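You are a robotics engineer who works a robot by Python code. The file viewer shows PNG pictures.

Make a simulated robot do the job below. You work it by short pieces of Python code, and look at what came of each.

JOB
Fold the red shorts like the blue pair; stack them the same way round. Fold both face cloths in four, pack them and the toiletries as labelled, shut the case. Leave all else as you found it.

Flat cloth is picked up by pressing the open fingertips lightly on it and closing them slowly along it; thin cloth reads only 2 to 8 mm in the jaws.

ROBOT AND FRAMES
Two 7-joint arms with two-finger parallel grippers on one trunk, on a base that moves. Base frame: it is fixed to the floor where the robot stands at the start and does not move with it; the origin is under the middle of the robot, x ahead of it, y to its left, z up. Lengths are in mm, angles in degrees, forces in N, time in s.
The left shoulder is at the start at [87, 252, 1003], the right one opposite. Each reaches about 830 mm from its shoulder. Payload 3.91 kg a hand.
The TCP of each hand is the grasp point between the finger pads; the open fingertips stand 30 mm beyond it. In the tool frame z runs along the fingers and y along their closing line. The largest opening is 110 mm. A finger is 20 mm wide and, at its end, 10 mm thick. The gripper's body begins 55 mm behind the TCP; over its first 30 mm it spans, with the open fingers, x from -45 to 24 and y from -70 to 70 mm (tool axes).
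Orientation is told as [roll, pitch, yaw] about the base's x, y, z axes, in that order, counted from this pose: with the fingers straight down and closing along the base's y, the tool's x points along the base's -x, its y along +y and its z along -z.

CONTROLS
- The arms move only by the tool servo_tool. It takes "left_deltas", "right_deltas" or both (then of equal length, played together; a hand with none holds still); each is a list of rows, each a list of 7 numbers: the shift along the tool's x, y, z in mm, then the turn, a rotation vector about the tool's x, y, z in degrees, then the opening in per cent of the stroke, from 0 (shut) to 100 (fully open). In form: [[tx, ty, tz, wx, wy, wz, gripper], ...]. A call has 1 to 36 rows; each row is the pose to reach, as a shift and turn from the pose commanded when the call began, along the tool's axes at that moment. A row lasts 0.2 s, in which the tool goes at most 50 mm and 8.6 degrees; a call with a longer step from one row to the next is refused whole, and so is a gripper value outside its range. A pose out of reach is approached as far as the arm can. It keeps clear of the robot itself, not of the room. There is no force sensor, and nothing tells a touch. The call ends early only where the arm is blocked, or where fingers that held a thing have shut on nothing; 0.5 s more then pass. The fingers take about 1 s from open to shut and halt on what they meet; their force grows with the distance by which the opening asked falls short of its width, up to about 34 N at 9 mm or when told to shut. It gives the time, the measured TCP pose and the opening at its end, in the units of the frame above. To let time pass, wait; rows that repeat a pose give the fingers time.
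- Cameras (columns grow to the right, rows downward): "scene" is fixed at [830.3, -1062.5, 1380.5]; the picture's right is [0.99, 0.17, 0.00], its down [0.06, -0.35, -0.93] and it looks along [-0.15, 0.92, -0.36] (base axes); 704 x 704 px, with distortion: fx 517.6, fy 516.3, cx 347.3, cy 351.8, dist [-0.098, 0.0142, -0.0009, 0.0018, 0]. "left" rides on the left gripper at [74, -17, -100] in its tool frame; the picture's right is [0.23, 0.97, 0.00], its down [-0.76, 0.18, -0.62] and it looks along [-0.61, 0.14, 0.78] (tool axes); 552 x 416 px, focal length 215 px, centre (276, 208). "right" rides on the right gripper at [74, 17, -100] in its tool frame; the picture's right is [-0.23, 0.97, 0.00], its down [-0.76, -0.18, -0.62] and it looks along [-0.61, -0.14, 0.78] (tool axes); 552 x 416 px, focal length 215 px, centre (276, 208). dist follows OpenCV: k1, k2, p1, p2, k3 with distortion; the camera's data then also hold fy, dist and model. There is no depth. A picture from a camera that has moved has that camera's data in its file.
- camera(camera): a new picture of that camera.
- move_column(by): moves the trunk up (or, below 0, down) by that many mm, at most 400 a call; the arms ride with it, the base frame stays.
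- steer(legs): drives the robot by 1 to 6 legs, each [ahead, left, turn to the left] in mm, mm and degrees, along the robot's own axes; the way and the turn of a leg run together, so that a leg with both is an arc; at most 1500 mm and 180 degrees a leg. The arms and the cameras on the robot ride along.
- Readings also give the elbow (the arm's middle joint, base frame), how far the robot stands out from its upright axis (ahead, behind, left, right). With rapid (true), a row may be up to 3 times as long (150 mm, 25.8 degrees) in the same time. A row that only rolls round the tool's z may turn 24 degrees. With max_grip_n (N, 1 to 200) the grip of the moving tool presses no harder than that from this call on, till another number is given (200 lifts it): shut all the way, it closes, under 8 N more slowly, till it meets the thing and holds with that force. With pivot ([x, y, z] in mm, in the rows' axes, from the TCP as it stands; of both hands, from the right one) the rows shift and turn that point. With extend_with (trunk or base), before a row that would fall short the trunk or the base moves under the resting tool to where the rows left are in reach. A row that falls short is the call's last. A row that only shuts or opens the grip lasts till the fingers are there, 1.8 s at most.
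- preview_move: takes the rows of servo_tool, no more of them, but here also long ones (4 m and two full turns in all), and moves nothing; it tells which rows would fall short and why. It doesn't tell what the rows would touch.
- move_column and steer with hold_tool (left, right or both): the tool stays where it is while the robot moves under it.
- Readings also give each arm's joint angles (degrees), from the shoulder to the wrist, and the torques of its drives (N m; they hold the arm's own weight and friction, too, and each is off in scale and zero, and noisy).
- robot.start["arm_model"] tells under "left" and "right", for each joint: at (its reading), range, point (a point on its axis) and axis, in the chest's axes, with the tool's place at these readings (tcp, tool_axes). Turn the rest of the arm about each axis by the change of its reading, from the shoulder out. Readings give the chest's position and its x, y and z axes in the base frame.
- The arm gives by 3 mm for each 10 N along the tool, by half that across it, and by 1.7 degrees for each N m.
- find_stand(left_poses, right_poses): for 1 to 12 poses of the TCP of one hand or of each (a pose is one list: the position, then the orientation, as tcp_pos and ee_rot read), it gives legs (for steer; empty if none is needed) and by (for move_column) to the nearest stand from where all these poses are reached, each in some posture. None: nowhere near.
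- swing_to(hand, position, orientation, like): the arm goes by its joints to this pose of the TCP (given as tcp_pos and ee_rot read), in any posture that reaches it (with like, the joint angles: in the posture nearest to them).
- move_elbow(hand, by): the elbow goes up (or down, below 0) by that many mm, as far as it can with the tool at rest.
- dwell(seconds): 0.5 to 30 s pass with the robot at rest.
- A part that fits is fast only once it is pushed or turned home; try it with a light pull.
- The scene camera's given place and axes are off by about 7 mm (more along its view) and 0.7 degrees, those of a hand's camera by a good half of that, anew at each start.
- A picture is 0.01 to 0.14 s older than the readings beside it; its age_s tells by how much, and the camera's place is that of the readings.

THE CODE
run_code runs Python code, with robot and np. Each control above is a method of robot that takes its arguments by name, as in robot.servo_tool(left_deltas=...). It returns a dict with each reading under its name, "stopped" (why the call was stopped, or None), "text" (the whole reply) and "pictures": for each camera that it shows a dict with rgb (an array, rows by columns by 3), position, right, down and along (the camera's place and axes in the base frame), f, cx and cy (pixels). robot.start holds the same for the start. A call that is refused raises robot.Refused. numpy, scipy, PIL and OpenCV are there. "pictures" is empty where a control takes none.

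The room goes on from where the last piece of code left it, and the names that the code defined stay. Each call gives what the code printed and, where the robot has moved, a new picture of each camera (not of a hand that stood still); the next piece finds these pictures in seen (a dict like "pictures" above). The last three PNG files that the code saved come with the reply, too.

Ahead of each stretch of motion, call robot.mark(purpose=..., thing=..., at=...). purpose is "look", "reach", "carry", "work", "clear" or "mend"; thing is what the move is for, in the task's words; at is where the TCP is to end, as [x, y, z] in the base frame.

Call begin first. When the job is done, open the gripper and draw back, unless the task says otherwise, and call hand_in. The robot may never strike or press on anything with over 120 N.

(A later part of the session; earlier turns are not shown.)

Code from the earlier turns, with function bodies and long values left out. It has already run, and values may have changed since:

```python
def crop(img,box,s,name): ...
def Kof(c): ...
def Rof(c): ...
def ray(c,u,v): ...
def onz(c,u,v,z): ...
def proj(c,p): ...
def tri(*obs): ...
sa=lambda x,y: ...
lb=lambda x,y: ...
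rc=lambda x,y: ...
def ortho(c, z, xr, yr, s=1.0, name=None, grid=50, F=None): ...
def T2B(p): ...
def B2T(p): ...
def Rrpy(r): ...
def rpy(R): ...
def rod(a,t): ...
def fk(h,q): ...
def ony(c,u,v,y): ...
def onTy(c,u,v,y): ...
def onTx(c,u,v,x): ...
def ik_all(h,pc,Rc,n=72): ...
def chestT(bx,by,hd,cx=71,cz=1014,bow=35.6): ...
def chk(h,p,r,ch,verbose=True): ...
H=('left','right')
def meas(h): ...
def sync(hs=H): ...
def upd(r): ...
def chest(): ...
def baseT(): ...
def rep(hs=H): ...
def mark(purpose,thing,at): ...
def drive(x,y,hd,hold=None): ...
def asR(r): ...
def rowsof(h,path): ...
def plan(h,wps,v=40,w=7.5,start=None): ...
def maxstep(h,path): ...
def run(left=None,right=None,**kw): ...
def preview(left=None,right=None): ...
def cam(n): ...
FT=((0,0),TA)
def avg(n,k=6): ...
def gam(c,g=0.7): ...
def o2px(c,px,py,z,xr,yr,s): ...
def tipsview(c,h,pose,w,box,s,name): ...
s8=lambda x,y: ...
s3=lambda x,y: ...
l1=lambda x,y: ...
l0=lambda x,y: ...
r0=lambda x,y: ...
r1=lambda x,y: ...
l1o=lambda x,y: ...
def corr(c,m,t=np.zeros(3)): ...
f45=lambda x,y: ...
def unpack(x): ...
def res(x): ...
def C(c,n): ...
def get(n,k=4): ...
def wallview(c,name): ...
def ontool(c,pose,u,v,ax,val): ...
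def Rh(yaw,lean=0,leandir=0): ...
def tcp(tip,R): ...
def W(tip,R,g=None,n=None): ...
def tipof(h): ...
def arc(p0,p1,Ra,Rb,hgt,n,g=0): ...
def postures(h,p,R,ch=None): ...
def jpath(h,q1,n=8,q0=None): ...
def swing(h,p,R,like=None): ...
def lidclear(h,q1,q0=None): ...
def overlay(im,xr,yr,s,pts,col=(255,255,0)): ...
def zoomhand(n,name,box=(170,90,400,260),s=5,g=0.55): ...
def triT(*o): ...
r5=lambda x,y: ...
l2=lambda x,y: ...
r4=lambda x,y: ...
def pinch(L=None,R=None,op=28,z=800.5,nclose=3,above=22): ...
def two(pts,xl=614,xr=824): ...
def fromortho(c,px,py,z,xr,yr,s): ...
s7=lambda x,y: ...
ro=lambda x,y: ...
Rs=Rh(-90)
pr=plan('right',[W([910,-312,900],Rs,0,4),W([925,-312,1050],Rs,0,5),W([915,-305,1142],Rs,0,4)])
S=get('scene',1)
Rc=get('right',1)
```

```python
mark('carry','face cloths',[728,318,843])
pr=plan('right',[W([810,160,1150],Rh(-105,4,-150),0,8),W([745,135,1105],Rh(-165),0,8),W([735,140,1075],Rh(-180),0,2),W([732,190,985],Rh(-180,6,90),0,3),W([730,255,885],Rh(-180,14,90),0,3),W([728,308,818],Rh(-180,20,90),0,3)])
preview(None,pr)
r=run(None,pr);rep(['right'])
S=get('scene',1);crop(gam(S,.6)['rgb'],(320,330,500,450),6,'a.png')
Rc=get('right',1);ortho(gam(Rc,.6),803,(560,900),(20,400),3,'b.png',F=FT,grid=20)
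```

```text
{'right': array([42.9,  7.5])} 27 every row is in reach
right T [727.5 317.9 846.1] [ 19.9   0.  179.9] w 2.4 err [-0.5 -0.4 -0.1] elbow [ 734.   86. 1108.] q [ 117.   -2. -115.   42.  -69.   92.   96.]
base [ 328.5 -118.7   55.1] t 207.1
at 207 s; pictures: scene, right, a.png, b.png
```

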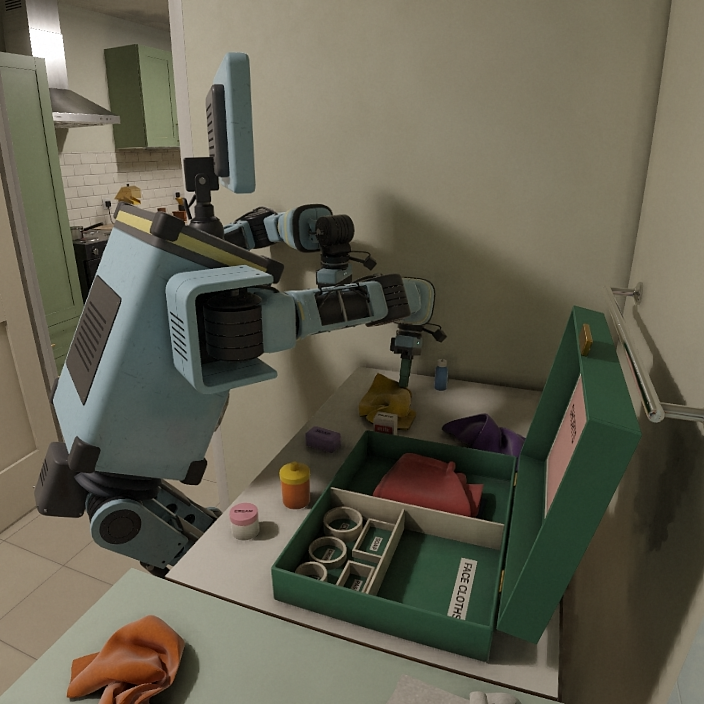

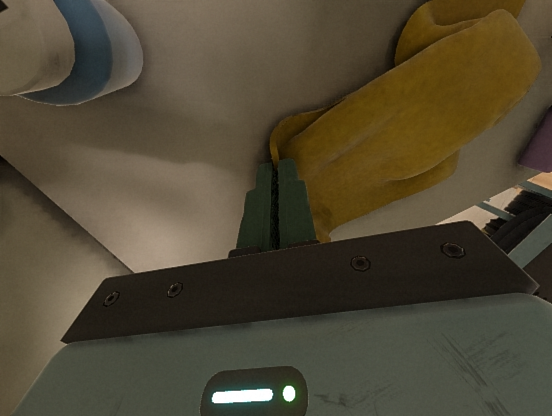

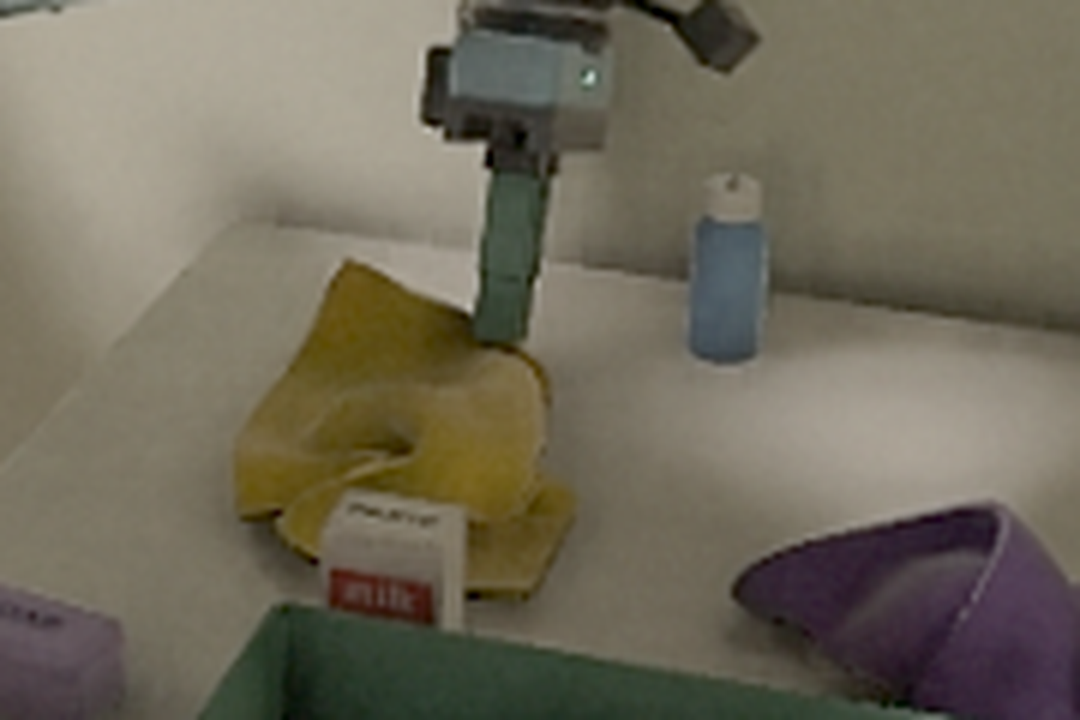

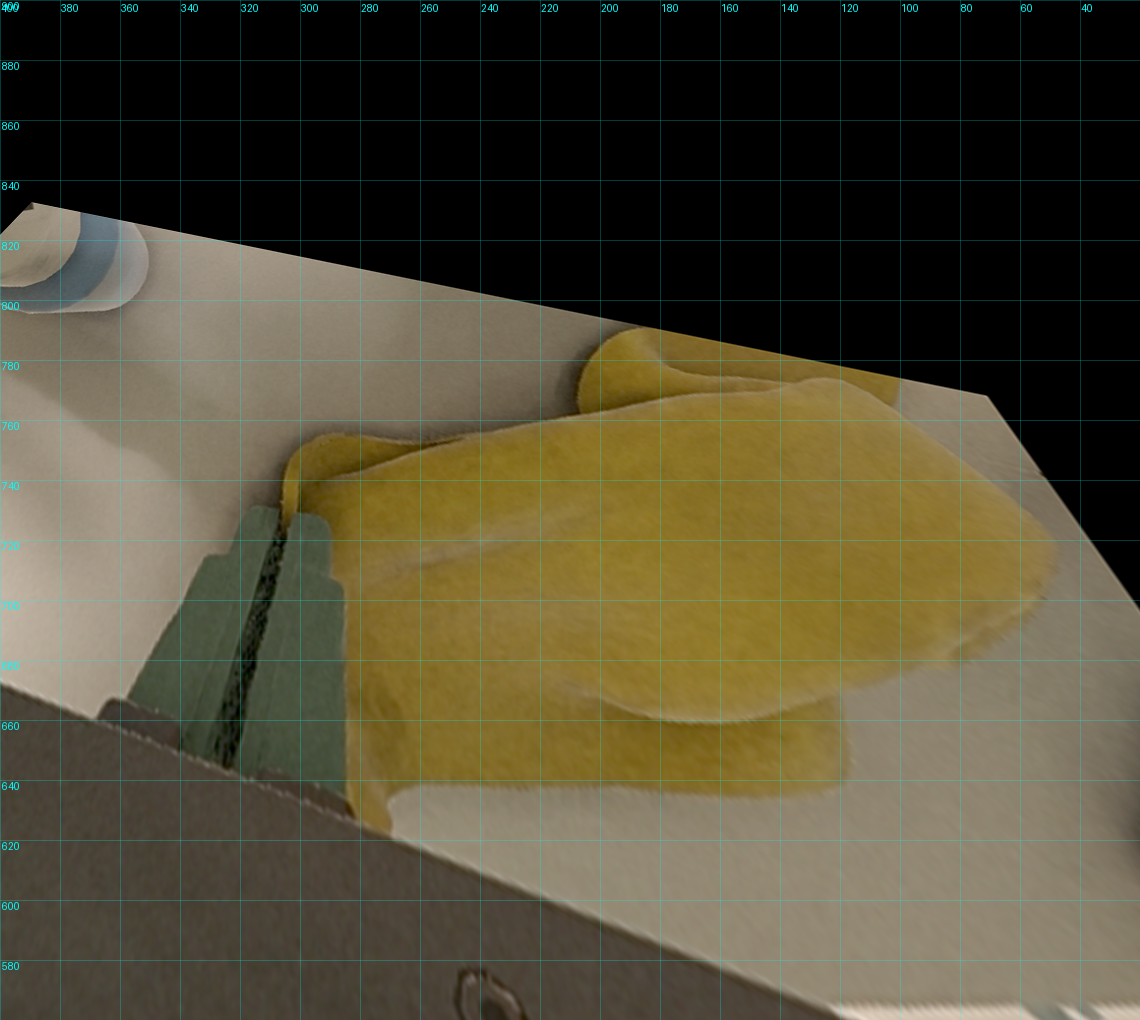

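```python
import inspect
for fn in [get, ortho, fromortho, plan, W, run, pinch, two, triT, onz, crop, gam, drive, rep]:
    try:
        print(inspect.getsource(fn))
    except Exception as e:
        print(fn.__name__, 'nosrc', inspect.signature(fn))
cs=get('scene',6); cl=get('left',4); cr=get('right',4)
print(type(cs), cs.keys() if hasattr(cs,'keys') else '')
```

```text
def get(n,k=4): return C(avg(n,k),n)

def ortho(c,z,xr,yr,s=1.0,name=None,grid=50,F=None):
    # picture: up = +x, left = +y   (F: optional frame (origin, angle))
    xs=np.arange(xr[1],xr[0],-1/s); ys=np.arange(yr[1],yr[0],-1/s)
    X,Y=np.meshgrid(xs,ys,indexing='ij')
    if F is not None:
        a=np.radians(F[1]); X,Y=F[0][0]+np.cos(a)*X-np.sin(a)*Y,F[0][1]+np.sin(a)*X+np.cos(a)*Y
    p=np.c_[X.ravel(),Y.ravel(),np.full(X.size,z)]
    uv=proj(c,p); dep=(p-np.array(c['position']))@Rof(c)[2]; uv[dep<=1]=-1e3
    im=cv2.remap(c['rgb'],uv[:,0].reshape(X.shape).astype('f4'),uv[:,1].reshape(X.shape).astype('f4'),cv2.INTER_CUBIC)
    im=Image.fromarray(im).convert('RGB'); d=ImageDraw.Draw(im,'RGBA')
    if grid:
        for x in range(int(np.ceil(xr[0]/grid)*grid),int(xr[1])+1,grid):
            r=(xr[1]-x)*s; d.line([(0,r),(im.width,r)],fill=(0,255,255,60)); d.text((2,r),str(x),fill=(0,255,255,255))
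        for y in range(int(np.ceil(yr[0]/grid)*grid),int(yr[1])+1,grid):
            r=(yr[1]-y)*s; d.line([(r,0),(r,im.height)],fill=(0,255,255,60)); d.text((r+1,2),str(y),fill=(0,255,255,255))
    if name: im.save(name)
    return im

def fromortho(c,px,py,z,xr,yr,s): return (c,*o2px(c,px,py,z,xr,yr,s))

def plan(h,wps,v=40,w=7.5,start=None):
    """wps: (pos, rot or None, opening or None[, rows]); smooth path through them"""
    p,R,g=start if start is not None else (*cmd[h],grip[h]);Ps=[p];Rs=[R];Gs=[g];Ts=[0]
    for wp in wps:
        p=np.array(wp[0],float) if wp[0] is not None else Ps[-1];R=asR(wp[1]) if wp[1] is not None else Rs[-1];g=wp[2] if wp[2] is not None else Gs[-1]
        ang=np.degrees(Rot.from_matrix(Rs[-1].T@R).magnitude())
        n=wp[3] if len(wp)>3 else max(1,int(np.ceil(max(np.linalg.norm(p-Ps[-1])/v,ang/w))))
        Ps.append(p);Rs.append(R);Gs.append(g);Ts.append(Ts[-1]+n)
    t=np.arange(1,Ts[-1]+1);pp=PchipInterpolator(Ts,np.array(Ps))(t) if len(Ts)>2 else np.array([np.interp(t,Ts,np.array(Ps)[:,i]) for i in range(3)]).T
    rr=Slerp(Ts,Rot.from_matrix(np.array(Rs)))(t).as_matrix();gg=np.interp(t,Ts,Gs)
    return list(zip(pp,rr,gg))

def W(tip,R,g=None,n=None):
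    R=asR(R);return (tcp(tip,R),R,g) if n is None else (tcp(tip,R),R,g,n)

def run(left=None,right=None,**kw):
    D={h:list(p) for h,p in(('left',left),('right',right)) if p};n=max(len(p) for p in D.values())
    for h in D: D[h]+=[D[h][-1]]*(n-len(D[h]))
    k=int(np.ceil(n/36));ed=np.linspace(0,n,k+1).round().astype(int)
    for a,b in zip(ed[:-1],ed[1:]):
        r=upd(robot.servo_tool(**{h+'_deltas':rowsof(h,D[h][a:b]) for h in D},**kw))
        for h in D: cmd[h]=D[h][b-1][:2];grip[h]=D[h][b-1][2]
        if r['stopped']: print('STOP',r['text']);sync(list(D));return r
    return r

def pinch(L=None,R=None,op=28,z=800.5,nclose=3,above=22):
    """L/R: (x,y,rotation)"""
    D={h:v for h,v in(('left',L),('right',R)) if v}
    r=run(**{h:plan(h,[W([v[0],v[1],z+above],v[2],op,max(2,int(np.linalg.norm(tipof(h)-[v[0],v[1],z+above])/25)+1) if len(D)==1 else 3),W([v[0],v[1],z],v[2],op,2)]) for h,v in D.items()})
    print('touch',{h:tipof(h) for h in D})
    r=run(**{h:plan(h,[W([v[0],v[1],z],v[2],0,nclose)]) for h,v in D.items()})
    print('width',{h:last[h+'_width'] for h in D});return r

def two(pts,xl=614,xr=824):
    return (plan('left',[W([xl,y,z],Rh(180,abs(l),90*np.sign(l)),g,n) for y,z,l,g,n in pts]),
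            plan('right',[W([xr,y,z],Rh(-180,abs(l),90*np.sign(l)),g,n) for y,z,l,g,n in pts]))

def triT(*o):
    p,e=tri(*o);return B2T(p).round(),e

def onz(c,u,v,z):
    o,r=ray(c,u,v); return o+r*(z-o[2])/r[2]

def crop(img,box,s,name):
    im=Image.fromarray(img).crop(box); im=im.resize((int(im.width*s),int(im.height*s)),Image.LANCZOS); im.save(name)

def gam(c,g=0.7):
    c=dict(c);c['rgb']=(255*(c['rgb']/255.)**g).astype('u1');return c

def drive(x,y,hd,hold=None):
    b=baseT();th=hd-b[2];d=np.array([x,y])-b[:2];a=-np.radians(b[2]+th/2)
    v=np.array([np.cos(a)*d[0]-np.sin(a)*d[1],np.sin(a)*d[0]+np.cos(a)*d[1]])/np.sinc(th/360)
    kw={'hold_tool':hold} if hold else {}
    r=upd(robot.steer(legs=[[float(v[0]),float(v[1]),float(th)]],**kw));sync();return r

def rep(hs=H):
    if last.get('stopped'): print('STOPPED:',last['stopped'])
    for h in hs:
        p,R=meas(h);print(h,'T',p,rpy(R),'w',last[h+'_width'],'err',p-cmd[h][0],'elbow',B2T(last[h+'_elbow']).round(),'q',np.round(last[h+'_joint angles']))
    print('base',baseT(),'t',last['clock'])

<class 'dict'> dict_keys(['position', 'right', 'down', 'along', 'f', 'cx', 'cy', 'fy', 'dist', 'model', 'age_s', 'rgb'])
at 207 s; pictures: none, as the robot has not moved
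```

```python
crop(gam(cs)['rgb'],(280,300,480,450),5,'a.png')
crop(gam(cl)['rgb'],(0,0,552,416),2,'b.png')
crop(gam(cr)['rgb'],(0,0,552,416),2,'c.png')
rep()
for h in H: print(h,tipof(h))
```

```text
left T [ 569.5  240.2 1030.7] [   0.    -0.1 -179.9] w 29.6 err [ 0.2 -0.5  0.2] elbow [ 295.  379. 1198.] q [130.  16. -88. 102. -77.  93.  32.]
right T [727.5 317.9 846.1] [ 19.9   0.  179.9] w 2.4 err [-0.5 -0.4 -0.1] elbow [ 734.   86. 1108.] q [ 117.   -2. -115.   42.  -69.   92.   96.]
base [ 328.5 -118.7   55.1] t 207.1
left [ 569.5  240.2 1000.7]
right [727.5 307.6 817.9]
at 207 s; pictures: a.png, b.png, c.png
```

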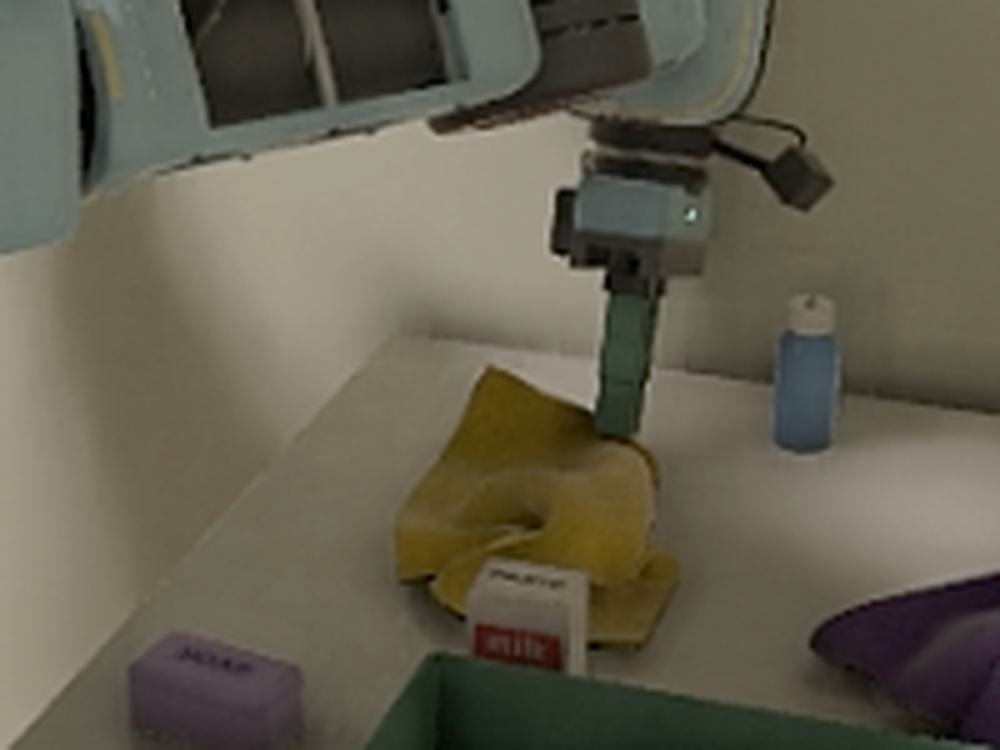

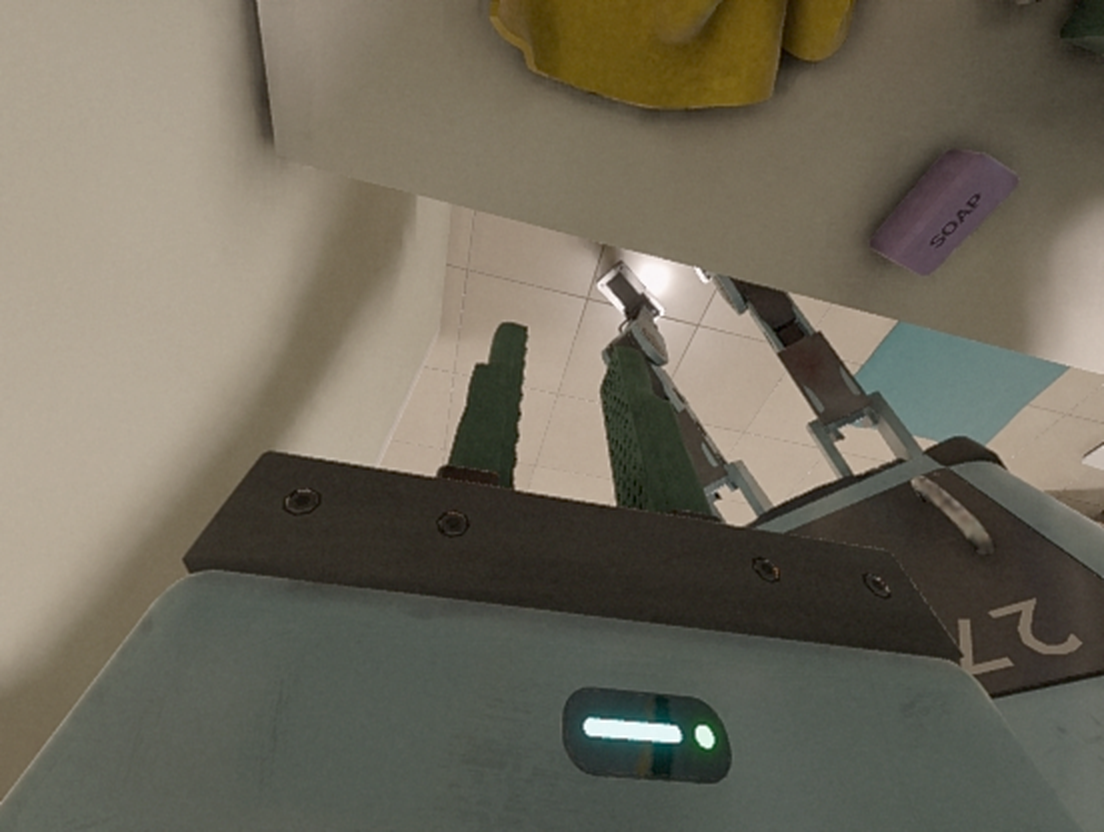

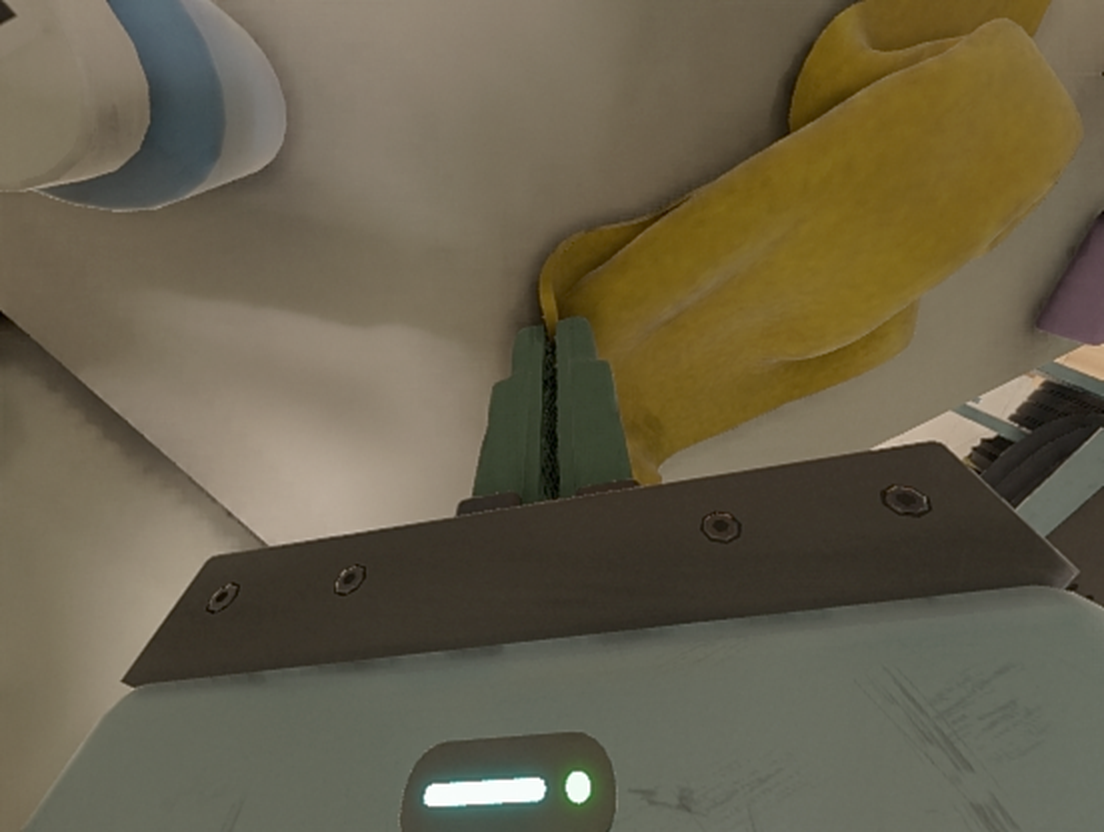

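```python
crop(gam(cl)['rgb'],(220,0,440,80),5,'b.png')
for uv in [(246,8),(252,18),(262,28),(265,33)]:
    print(uv,triT((cs,280+492/5,300+366/5),(cl,*uv)))
ortho(gam(cr),812,(580,860),(60,380),3,'c.png',F=FT)
ortho(gam(cl),812,(580,860),(60,380),3,'a.png',F=FT)
print(B2T(cl['position']),B2T(cr['position']),B2T(cs['position']))
```

```text
(246, 8) (array([661., 299., 843.]), [2.8, 2.8])
(252, 18) (array([659., 293., 845.]), [6.8, 6.8])
(262, 28) (array([658., 283., 849.]), [10.9, 10.9])
(265, 33) (array([657., 279., 850.]), [12.9, 12.9])
[ 645.2  262.9 1132.1] [798.  335.  941.4] [1023.9 -893.  1385.1]
at 207 s; pictures: b.png, c.png, a.png
```

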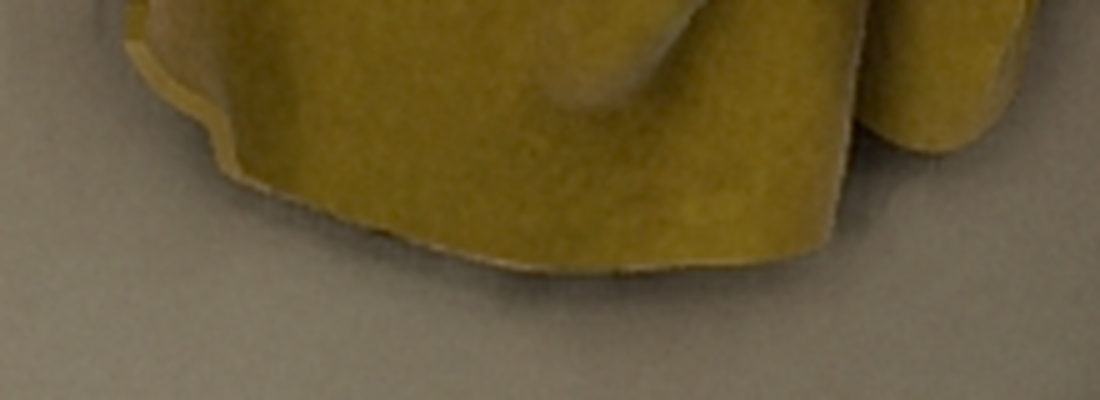

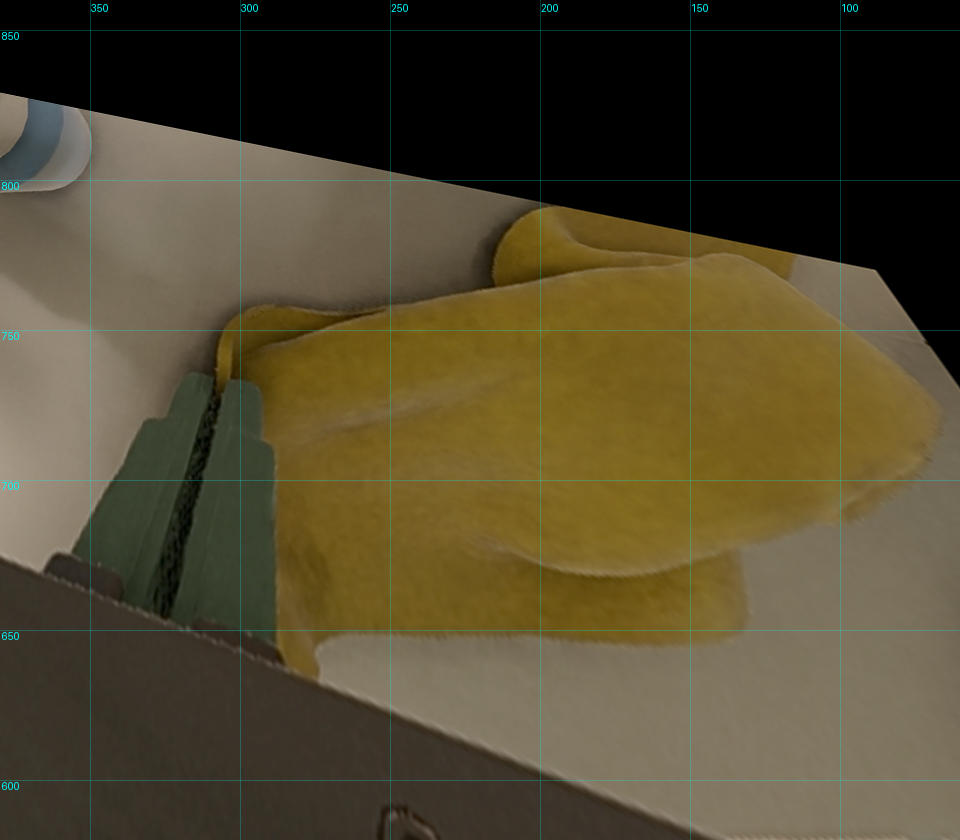

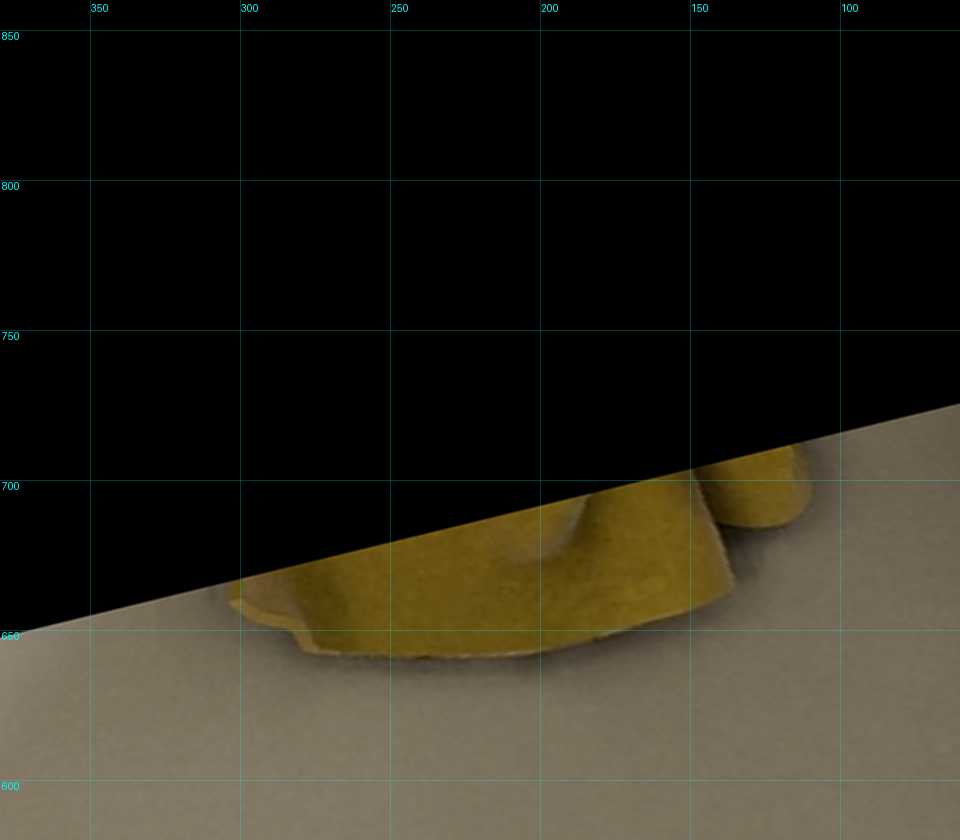

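```python
mark('mend','yellow face cloth',[630,285,940])
R0=Rh(-180,20,90)
pr=plan('right',[W([728,309,812],R0,18,2),W([735,318,860],Rh(-180,15,90),24,2),W([800,280,950],Rh(-180),28,3),W([845,250,985],Rh(-180),28,3)])
pl=plan('left',[W(tipof('left'),Rh(180),30,5),W([630,285,915],Rh(180),30,5)])
print(preview(pl,pr))
```

```text
{'left': array([33.8,  0. ]), 'right': array([47.1,  5. ])} 10 every row is in reach
None
at 207 s; pictures: scene
```

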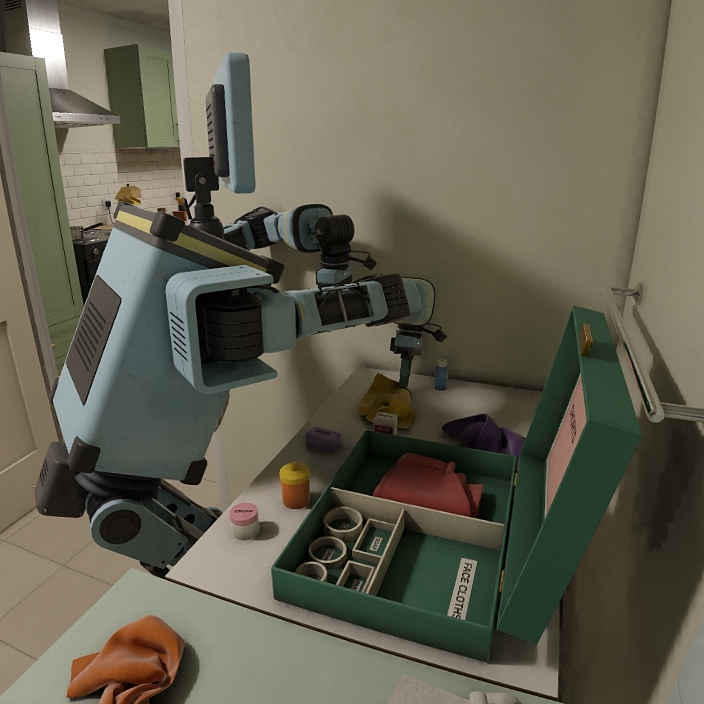

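```python
run(pl,pr);rep()
cs=get('scene',6); cl=get('left',4); cr=get('right',4)
crop(gam(cs)['rgb'],(320,330,460,450),6,'a.png')
crop(gam(cl)['rgb'],(100,0,452,260),3,'b.png')
ortho(gam(cr),808,(580,860),(60,380),3,'c.png',F=FT)
```

```text
left T [630.7 285.1 944.8] [   0.1   -0.1 -179.9] w 29.6 err [ 0.7  0.1 -0.2] elbow [ 333.  367. 1148.] q [121.   9. -94.  85. -86.  87.  21.]
right T [ 845.3  249.4 1015.4] [ -0.1  -0.2 180. ] w 27.2 err [ 0.3 -0.6  0.4] elbow [ 858.  -59. 1222.] q [ 138.   31. -110.   77.  -71.   85.   98.]
base [ 328.6 -118.7   55.1] t 209.7
at 210 s; pictures: scene, right, left, a.png, b.png, c.png
```

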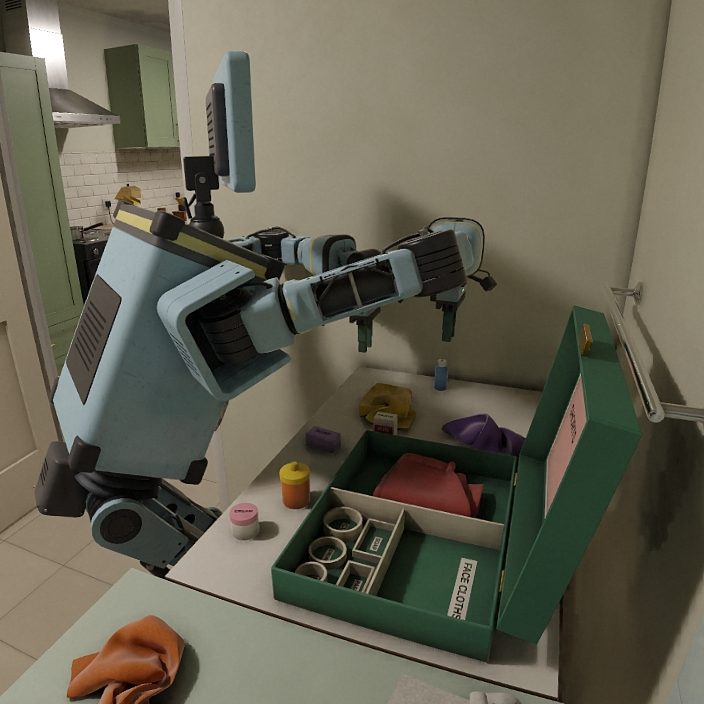

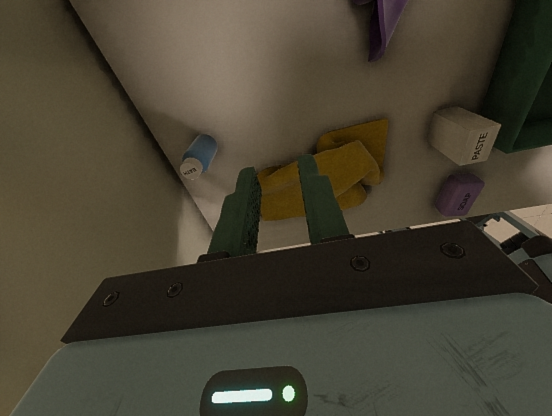

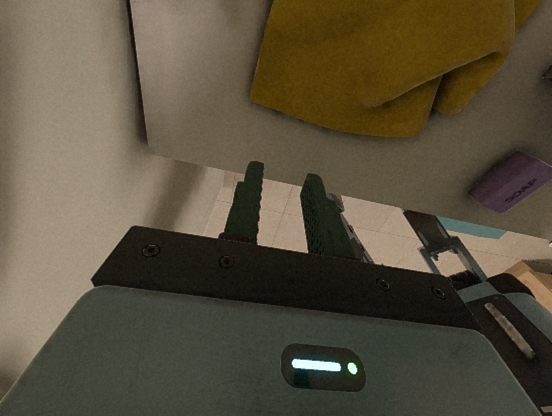

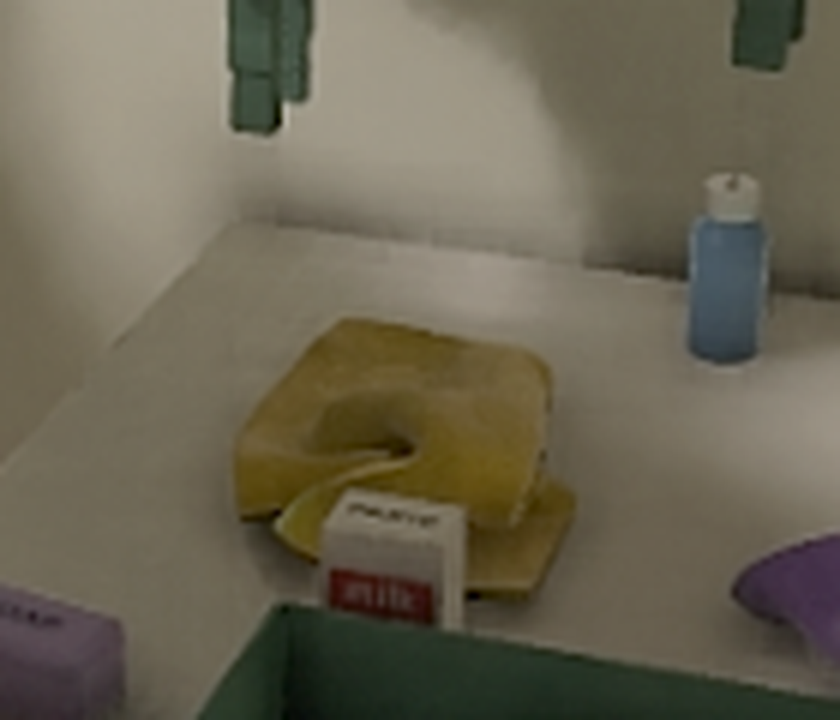

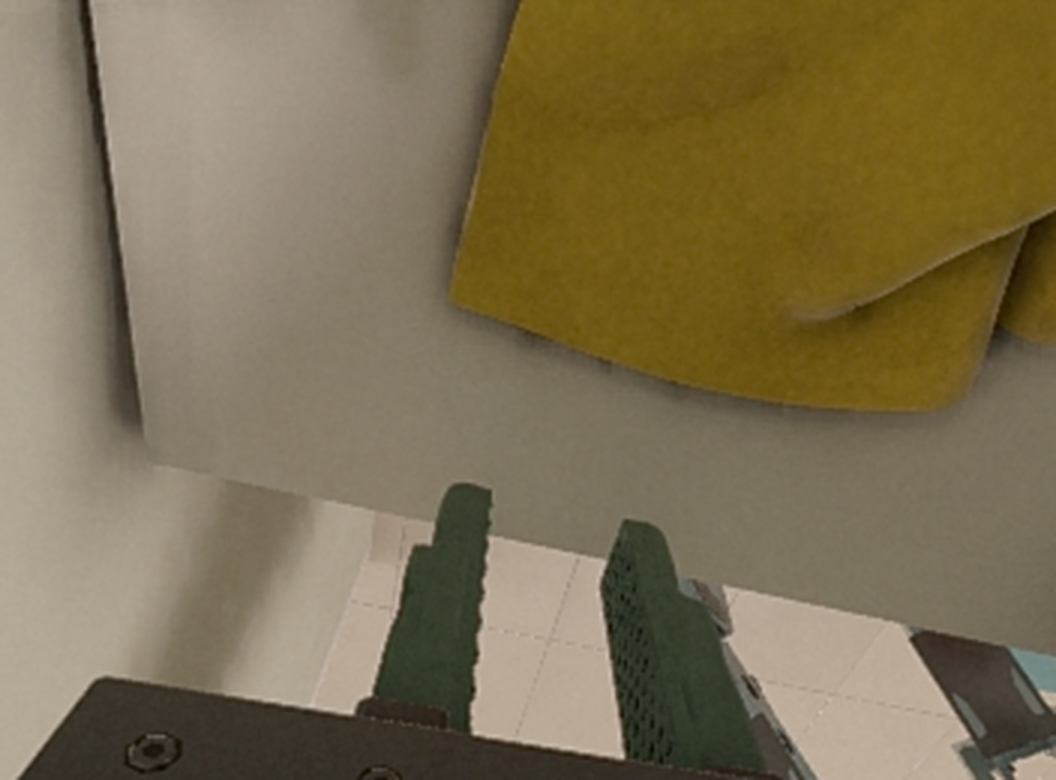

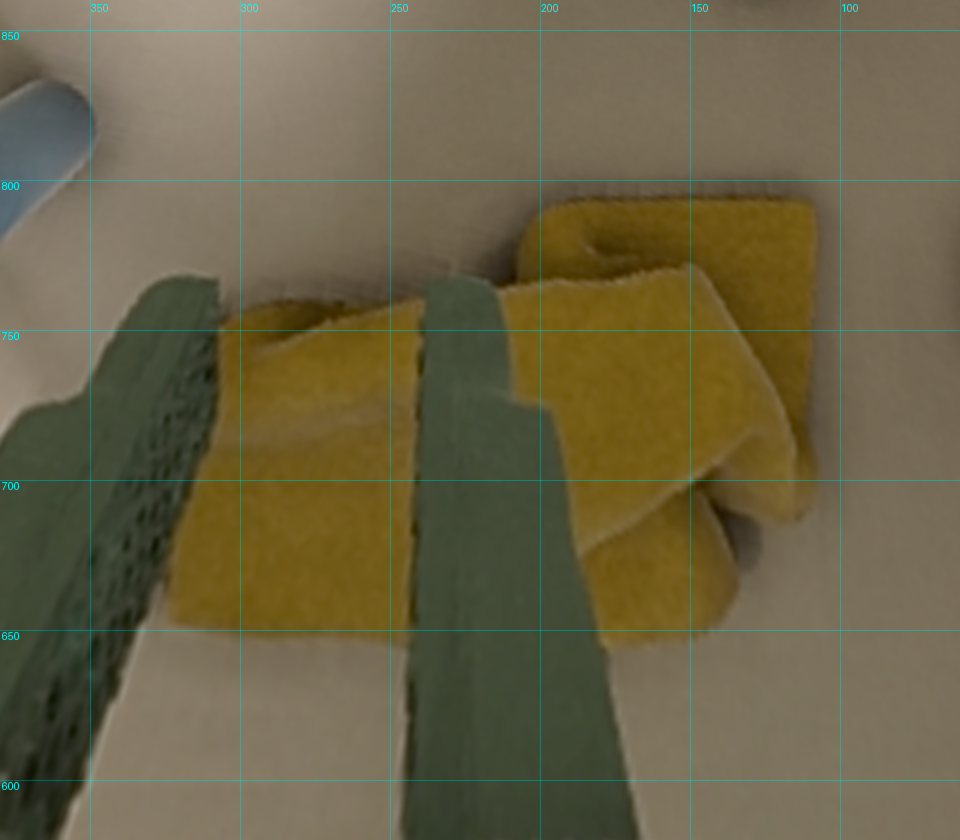

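```python
A=B2T(onz(cl,100+452/3,298/3,804));A2=B2T(onz(cl,100+500/3,80/3,804));print(A,A2,np.degrees(np.arctan2(*(A2-A)[1::-1])))
print(triT((cl,100+452/3,298/3),(cs,320+343/6,330+319/6)))
e=(A2-A)[:2];e/=np.linalg.norm(e);n=np.array([e[1],-e[0]]);c=A[:2]+14*e+9*n;yaw=180+np.degrees(np.arctan2(e[1],e[0]));print(c,yaw)
mark('reach','yellow face cloth',[*c,800.5])
pinch(L=(c[0],c[1],Rh(yaw)));rep(['left'])
cl=get('left',4);crop(gam(cl)['rgb'],(150,60,400,260),4,'b.png')
```

```text
[649.4 322.5 804. ] [709.3 318.5 804. ] -3.8038222086483273
(array([652., 323., 803.]), [2.4, 2.4])
[662.8 312.6] 176.19617779135166
touch {'left': array([663.5, 311.6, 802.1])}
width {'left': 3.2}
left T [663.5 311.4 832.4] [  0.2   0.2 175.9] w 3.2 err [ 0.7 -1.1  1.9] elbow [ 362.  344. 1083.] q [111.   3. -99.  69. -93.  79.   8.]
base [ 328.6 -118.7   55.1] t 217.8
at 218 s; pictures: scene, left, b.png
```

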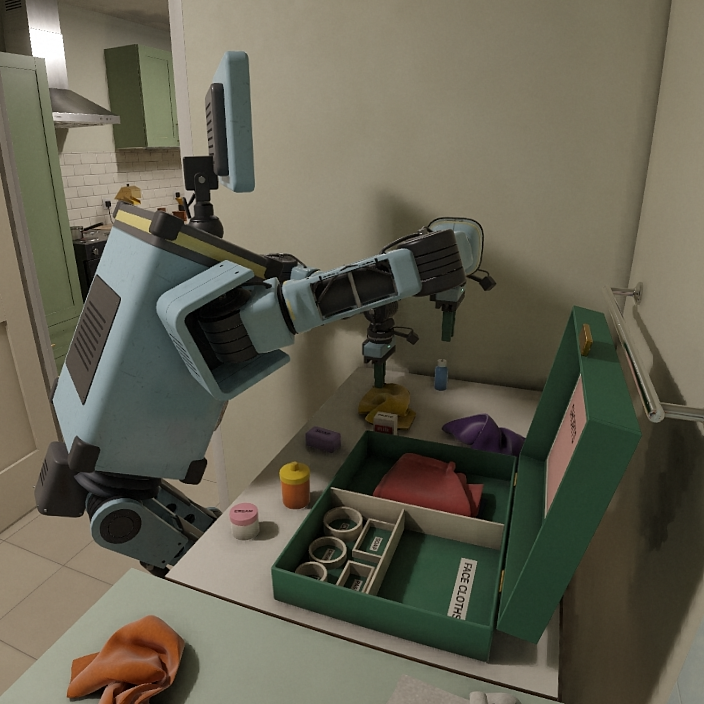

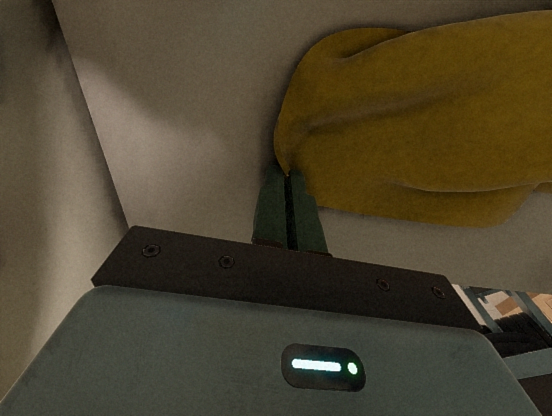

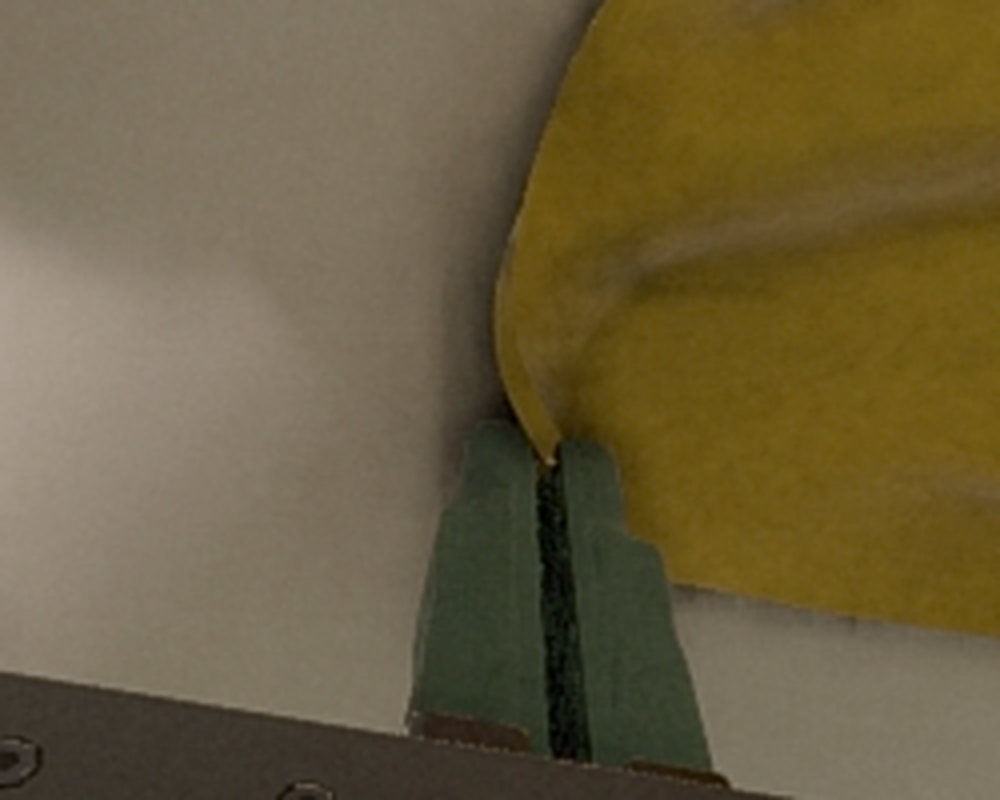

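```python
mark('mend','yellow face cloth',[725,140,1150])
pl=plan('left',[W([665,305,850],Rh(178),0,2),W([690,240,1000],Rh(186),0,5),W([715,165,1120],Rh(193),0,4),W([725,140,1150],Rh(195),0,2)])
pr=plan('right',[W([935,190,975],Rh(-180),28,6)])
pr=pr+[pr[-1]]*(len(pl)-len(pr))
preview(pl,pr)
run(pl,pr);rep()
cs=get('scene',6); cl=get('left',4); cr=get('right',4)
crop(gam(cs)['rgb'],(300,230,500,450),4.5,'a.png')
crop(gam(cl)['rgb'],(130,20,430,260),3.5,'b.png')
crop(gam(cr)['rgb'],(130,60,480,300),3,'c.png')
```

```text
{'left': array([39.5,  1.8]), 'right': array([18.1,  0. ])} 13 left hand would fall short: row 10, 11, 12, 13 (row 10: the arm would meet the robot's body; short by 31.0 mm and 1.0 degrees; no clear posture reaches the last pose from here; it does with the base 0.0 mm ahead and -100.0 to the left; it does with the tool turned by [2.0, -30.0, 0.0] degrees about the base axes; with extend_with the robot looks for a place from which the rows are in reach)
left T [ 703.8  198.4 1099.8] [  -0.2   -0.2 -170.5] w 3.2 err [-21.2  58.4 -80.2] elbow [ 413.  277. 1228.] q [136. -11. -84.  62. -75. 100.  30.]
right T [ 935.4  189.5 1004.5] [  0.1  -0.2 180. ] w 27.2 err [ 0.4 -0.5 -0.5] elbow [ 884. -114. 1210.] q [ 138.   42. -113.   76.  -73.   86.   86.]
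base [ 328.6 -118.6   55.1] t 220.3
at 223 s; pictures: scene, right, left, a.png, b.png, c.png
```

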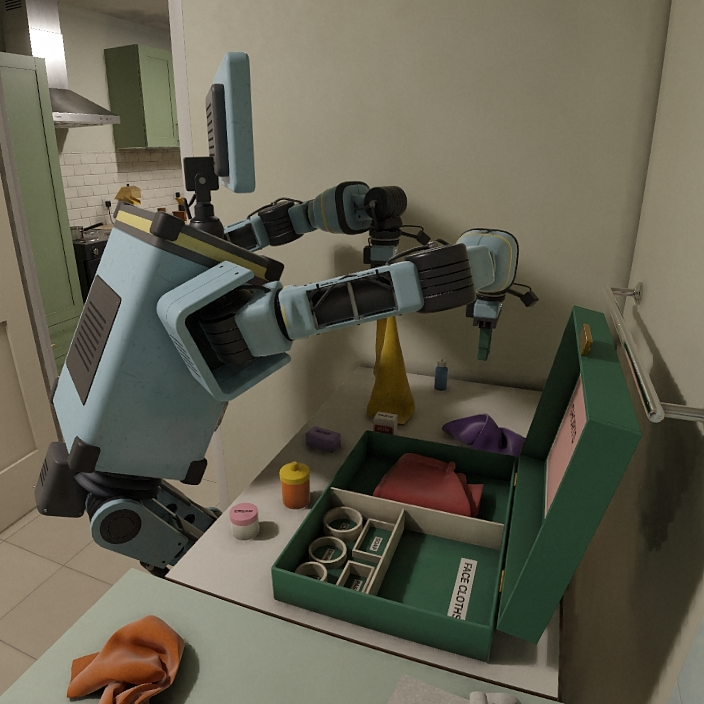

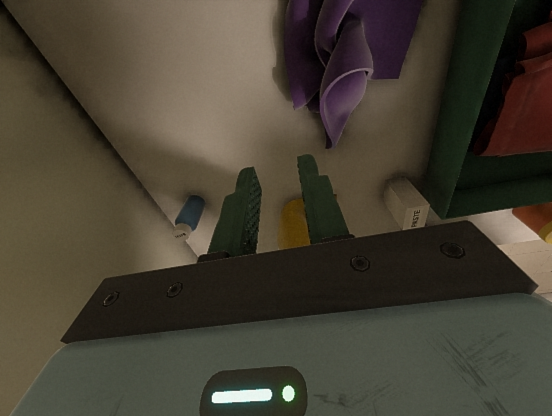

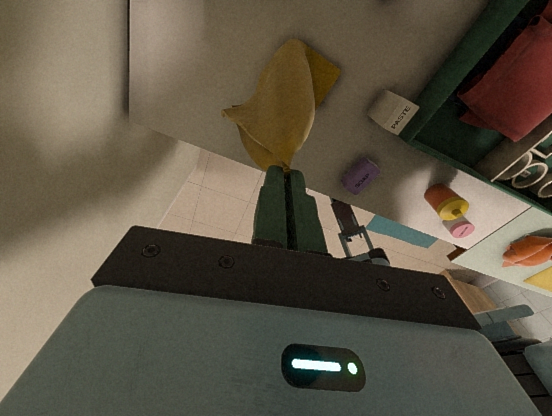

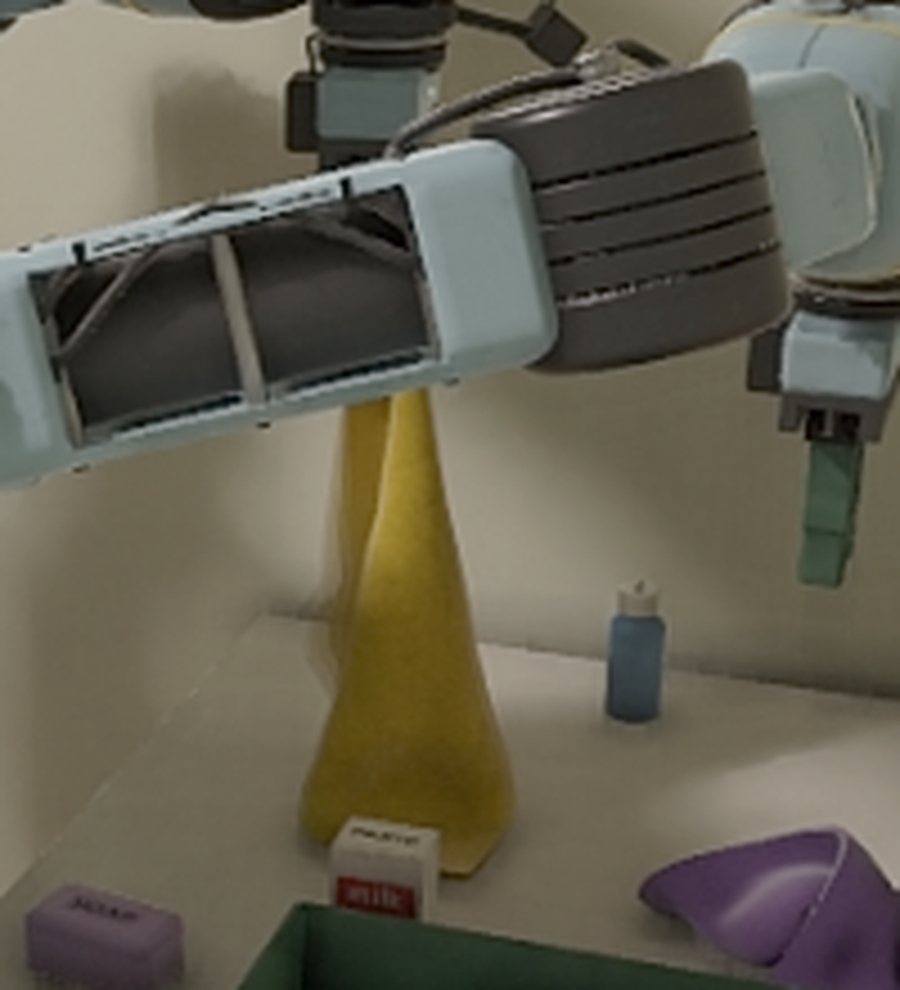

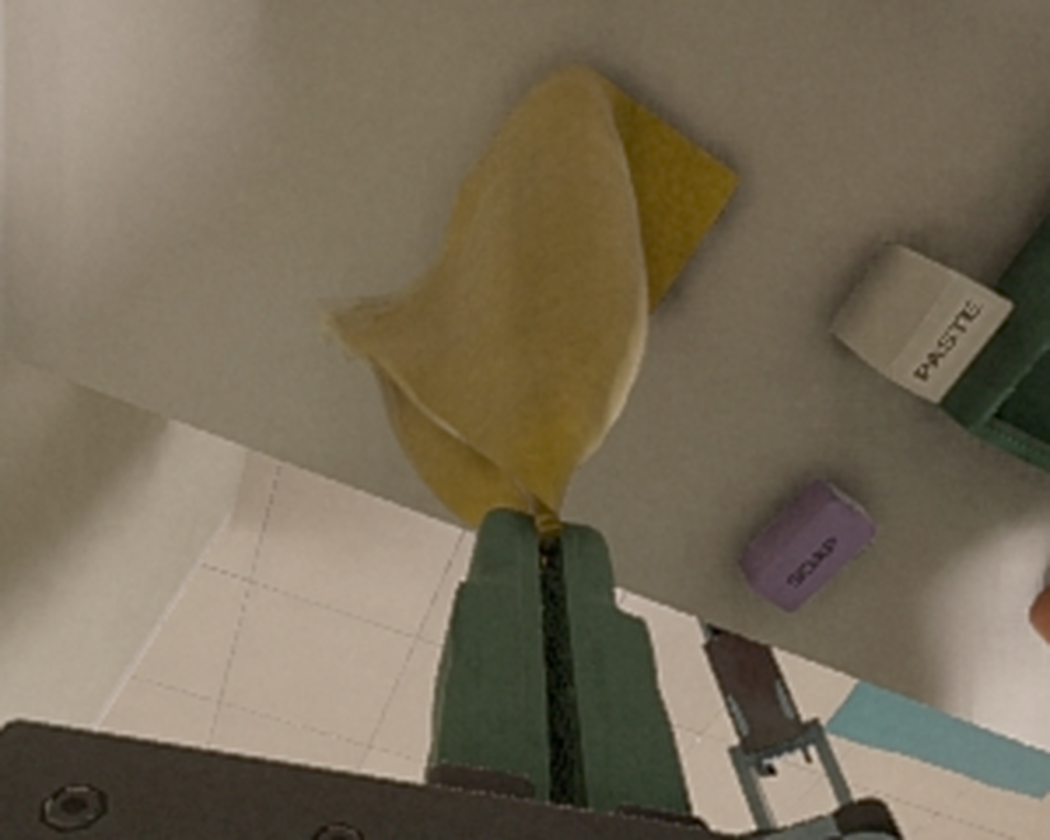

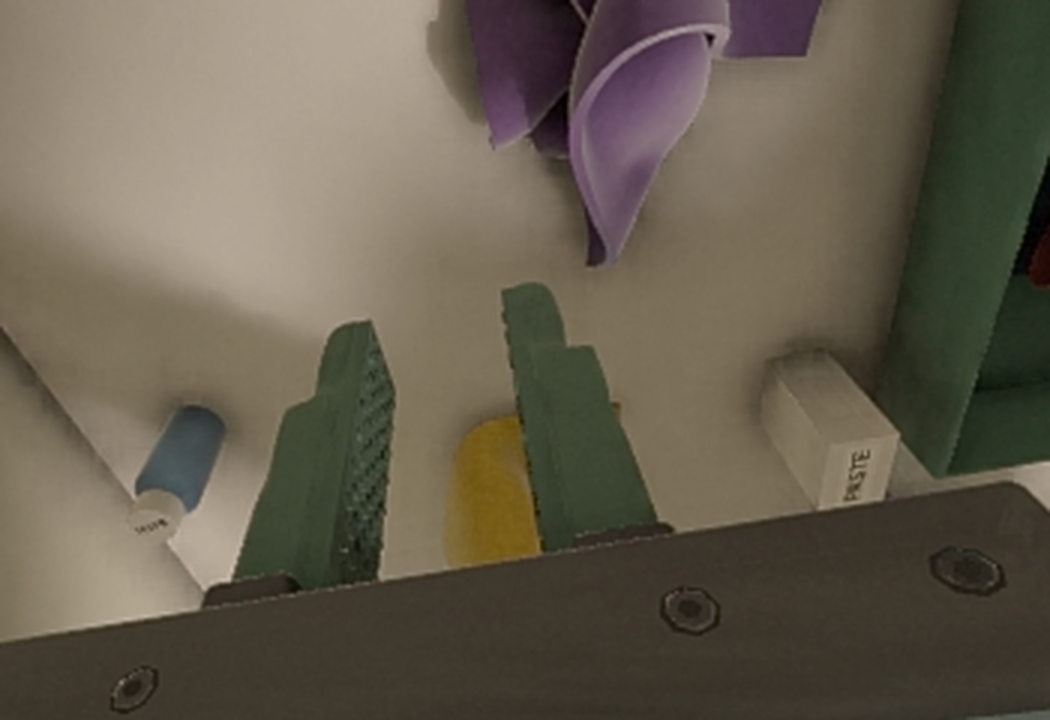

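```python
sync()
import time;time.sleep(1.5)
cs=get('scene',6); cl=get('left',4)
crop(gam(cs)['rgb'],(330,300,460,440),7,'a.png')
crop(gam(cl)['rgb'],(190,20,370,200),6,'b.png')
print(tipof('left'))
```

```text
[ 703.6  198.5 1069.8]
at 223 s; pictures: a.png, b.png
```

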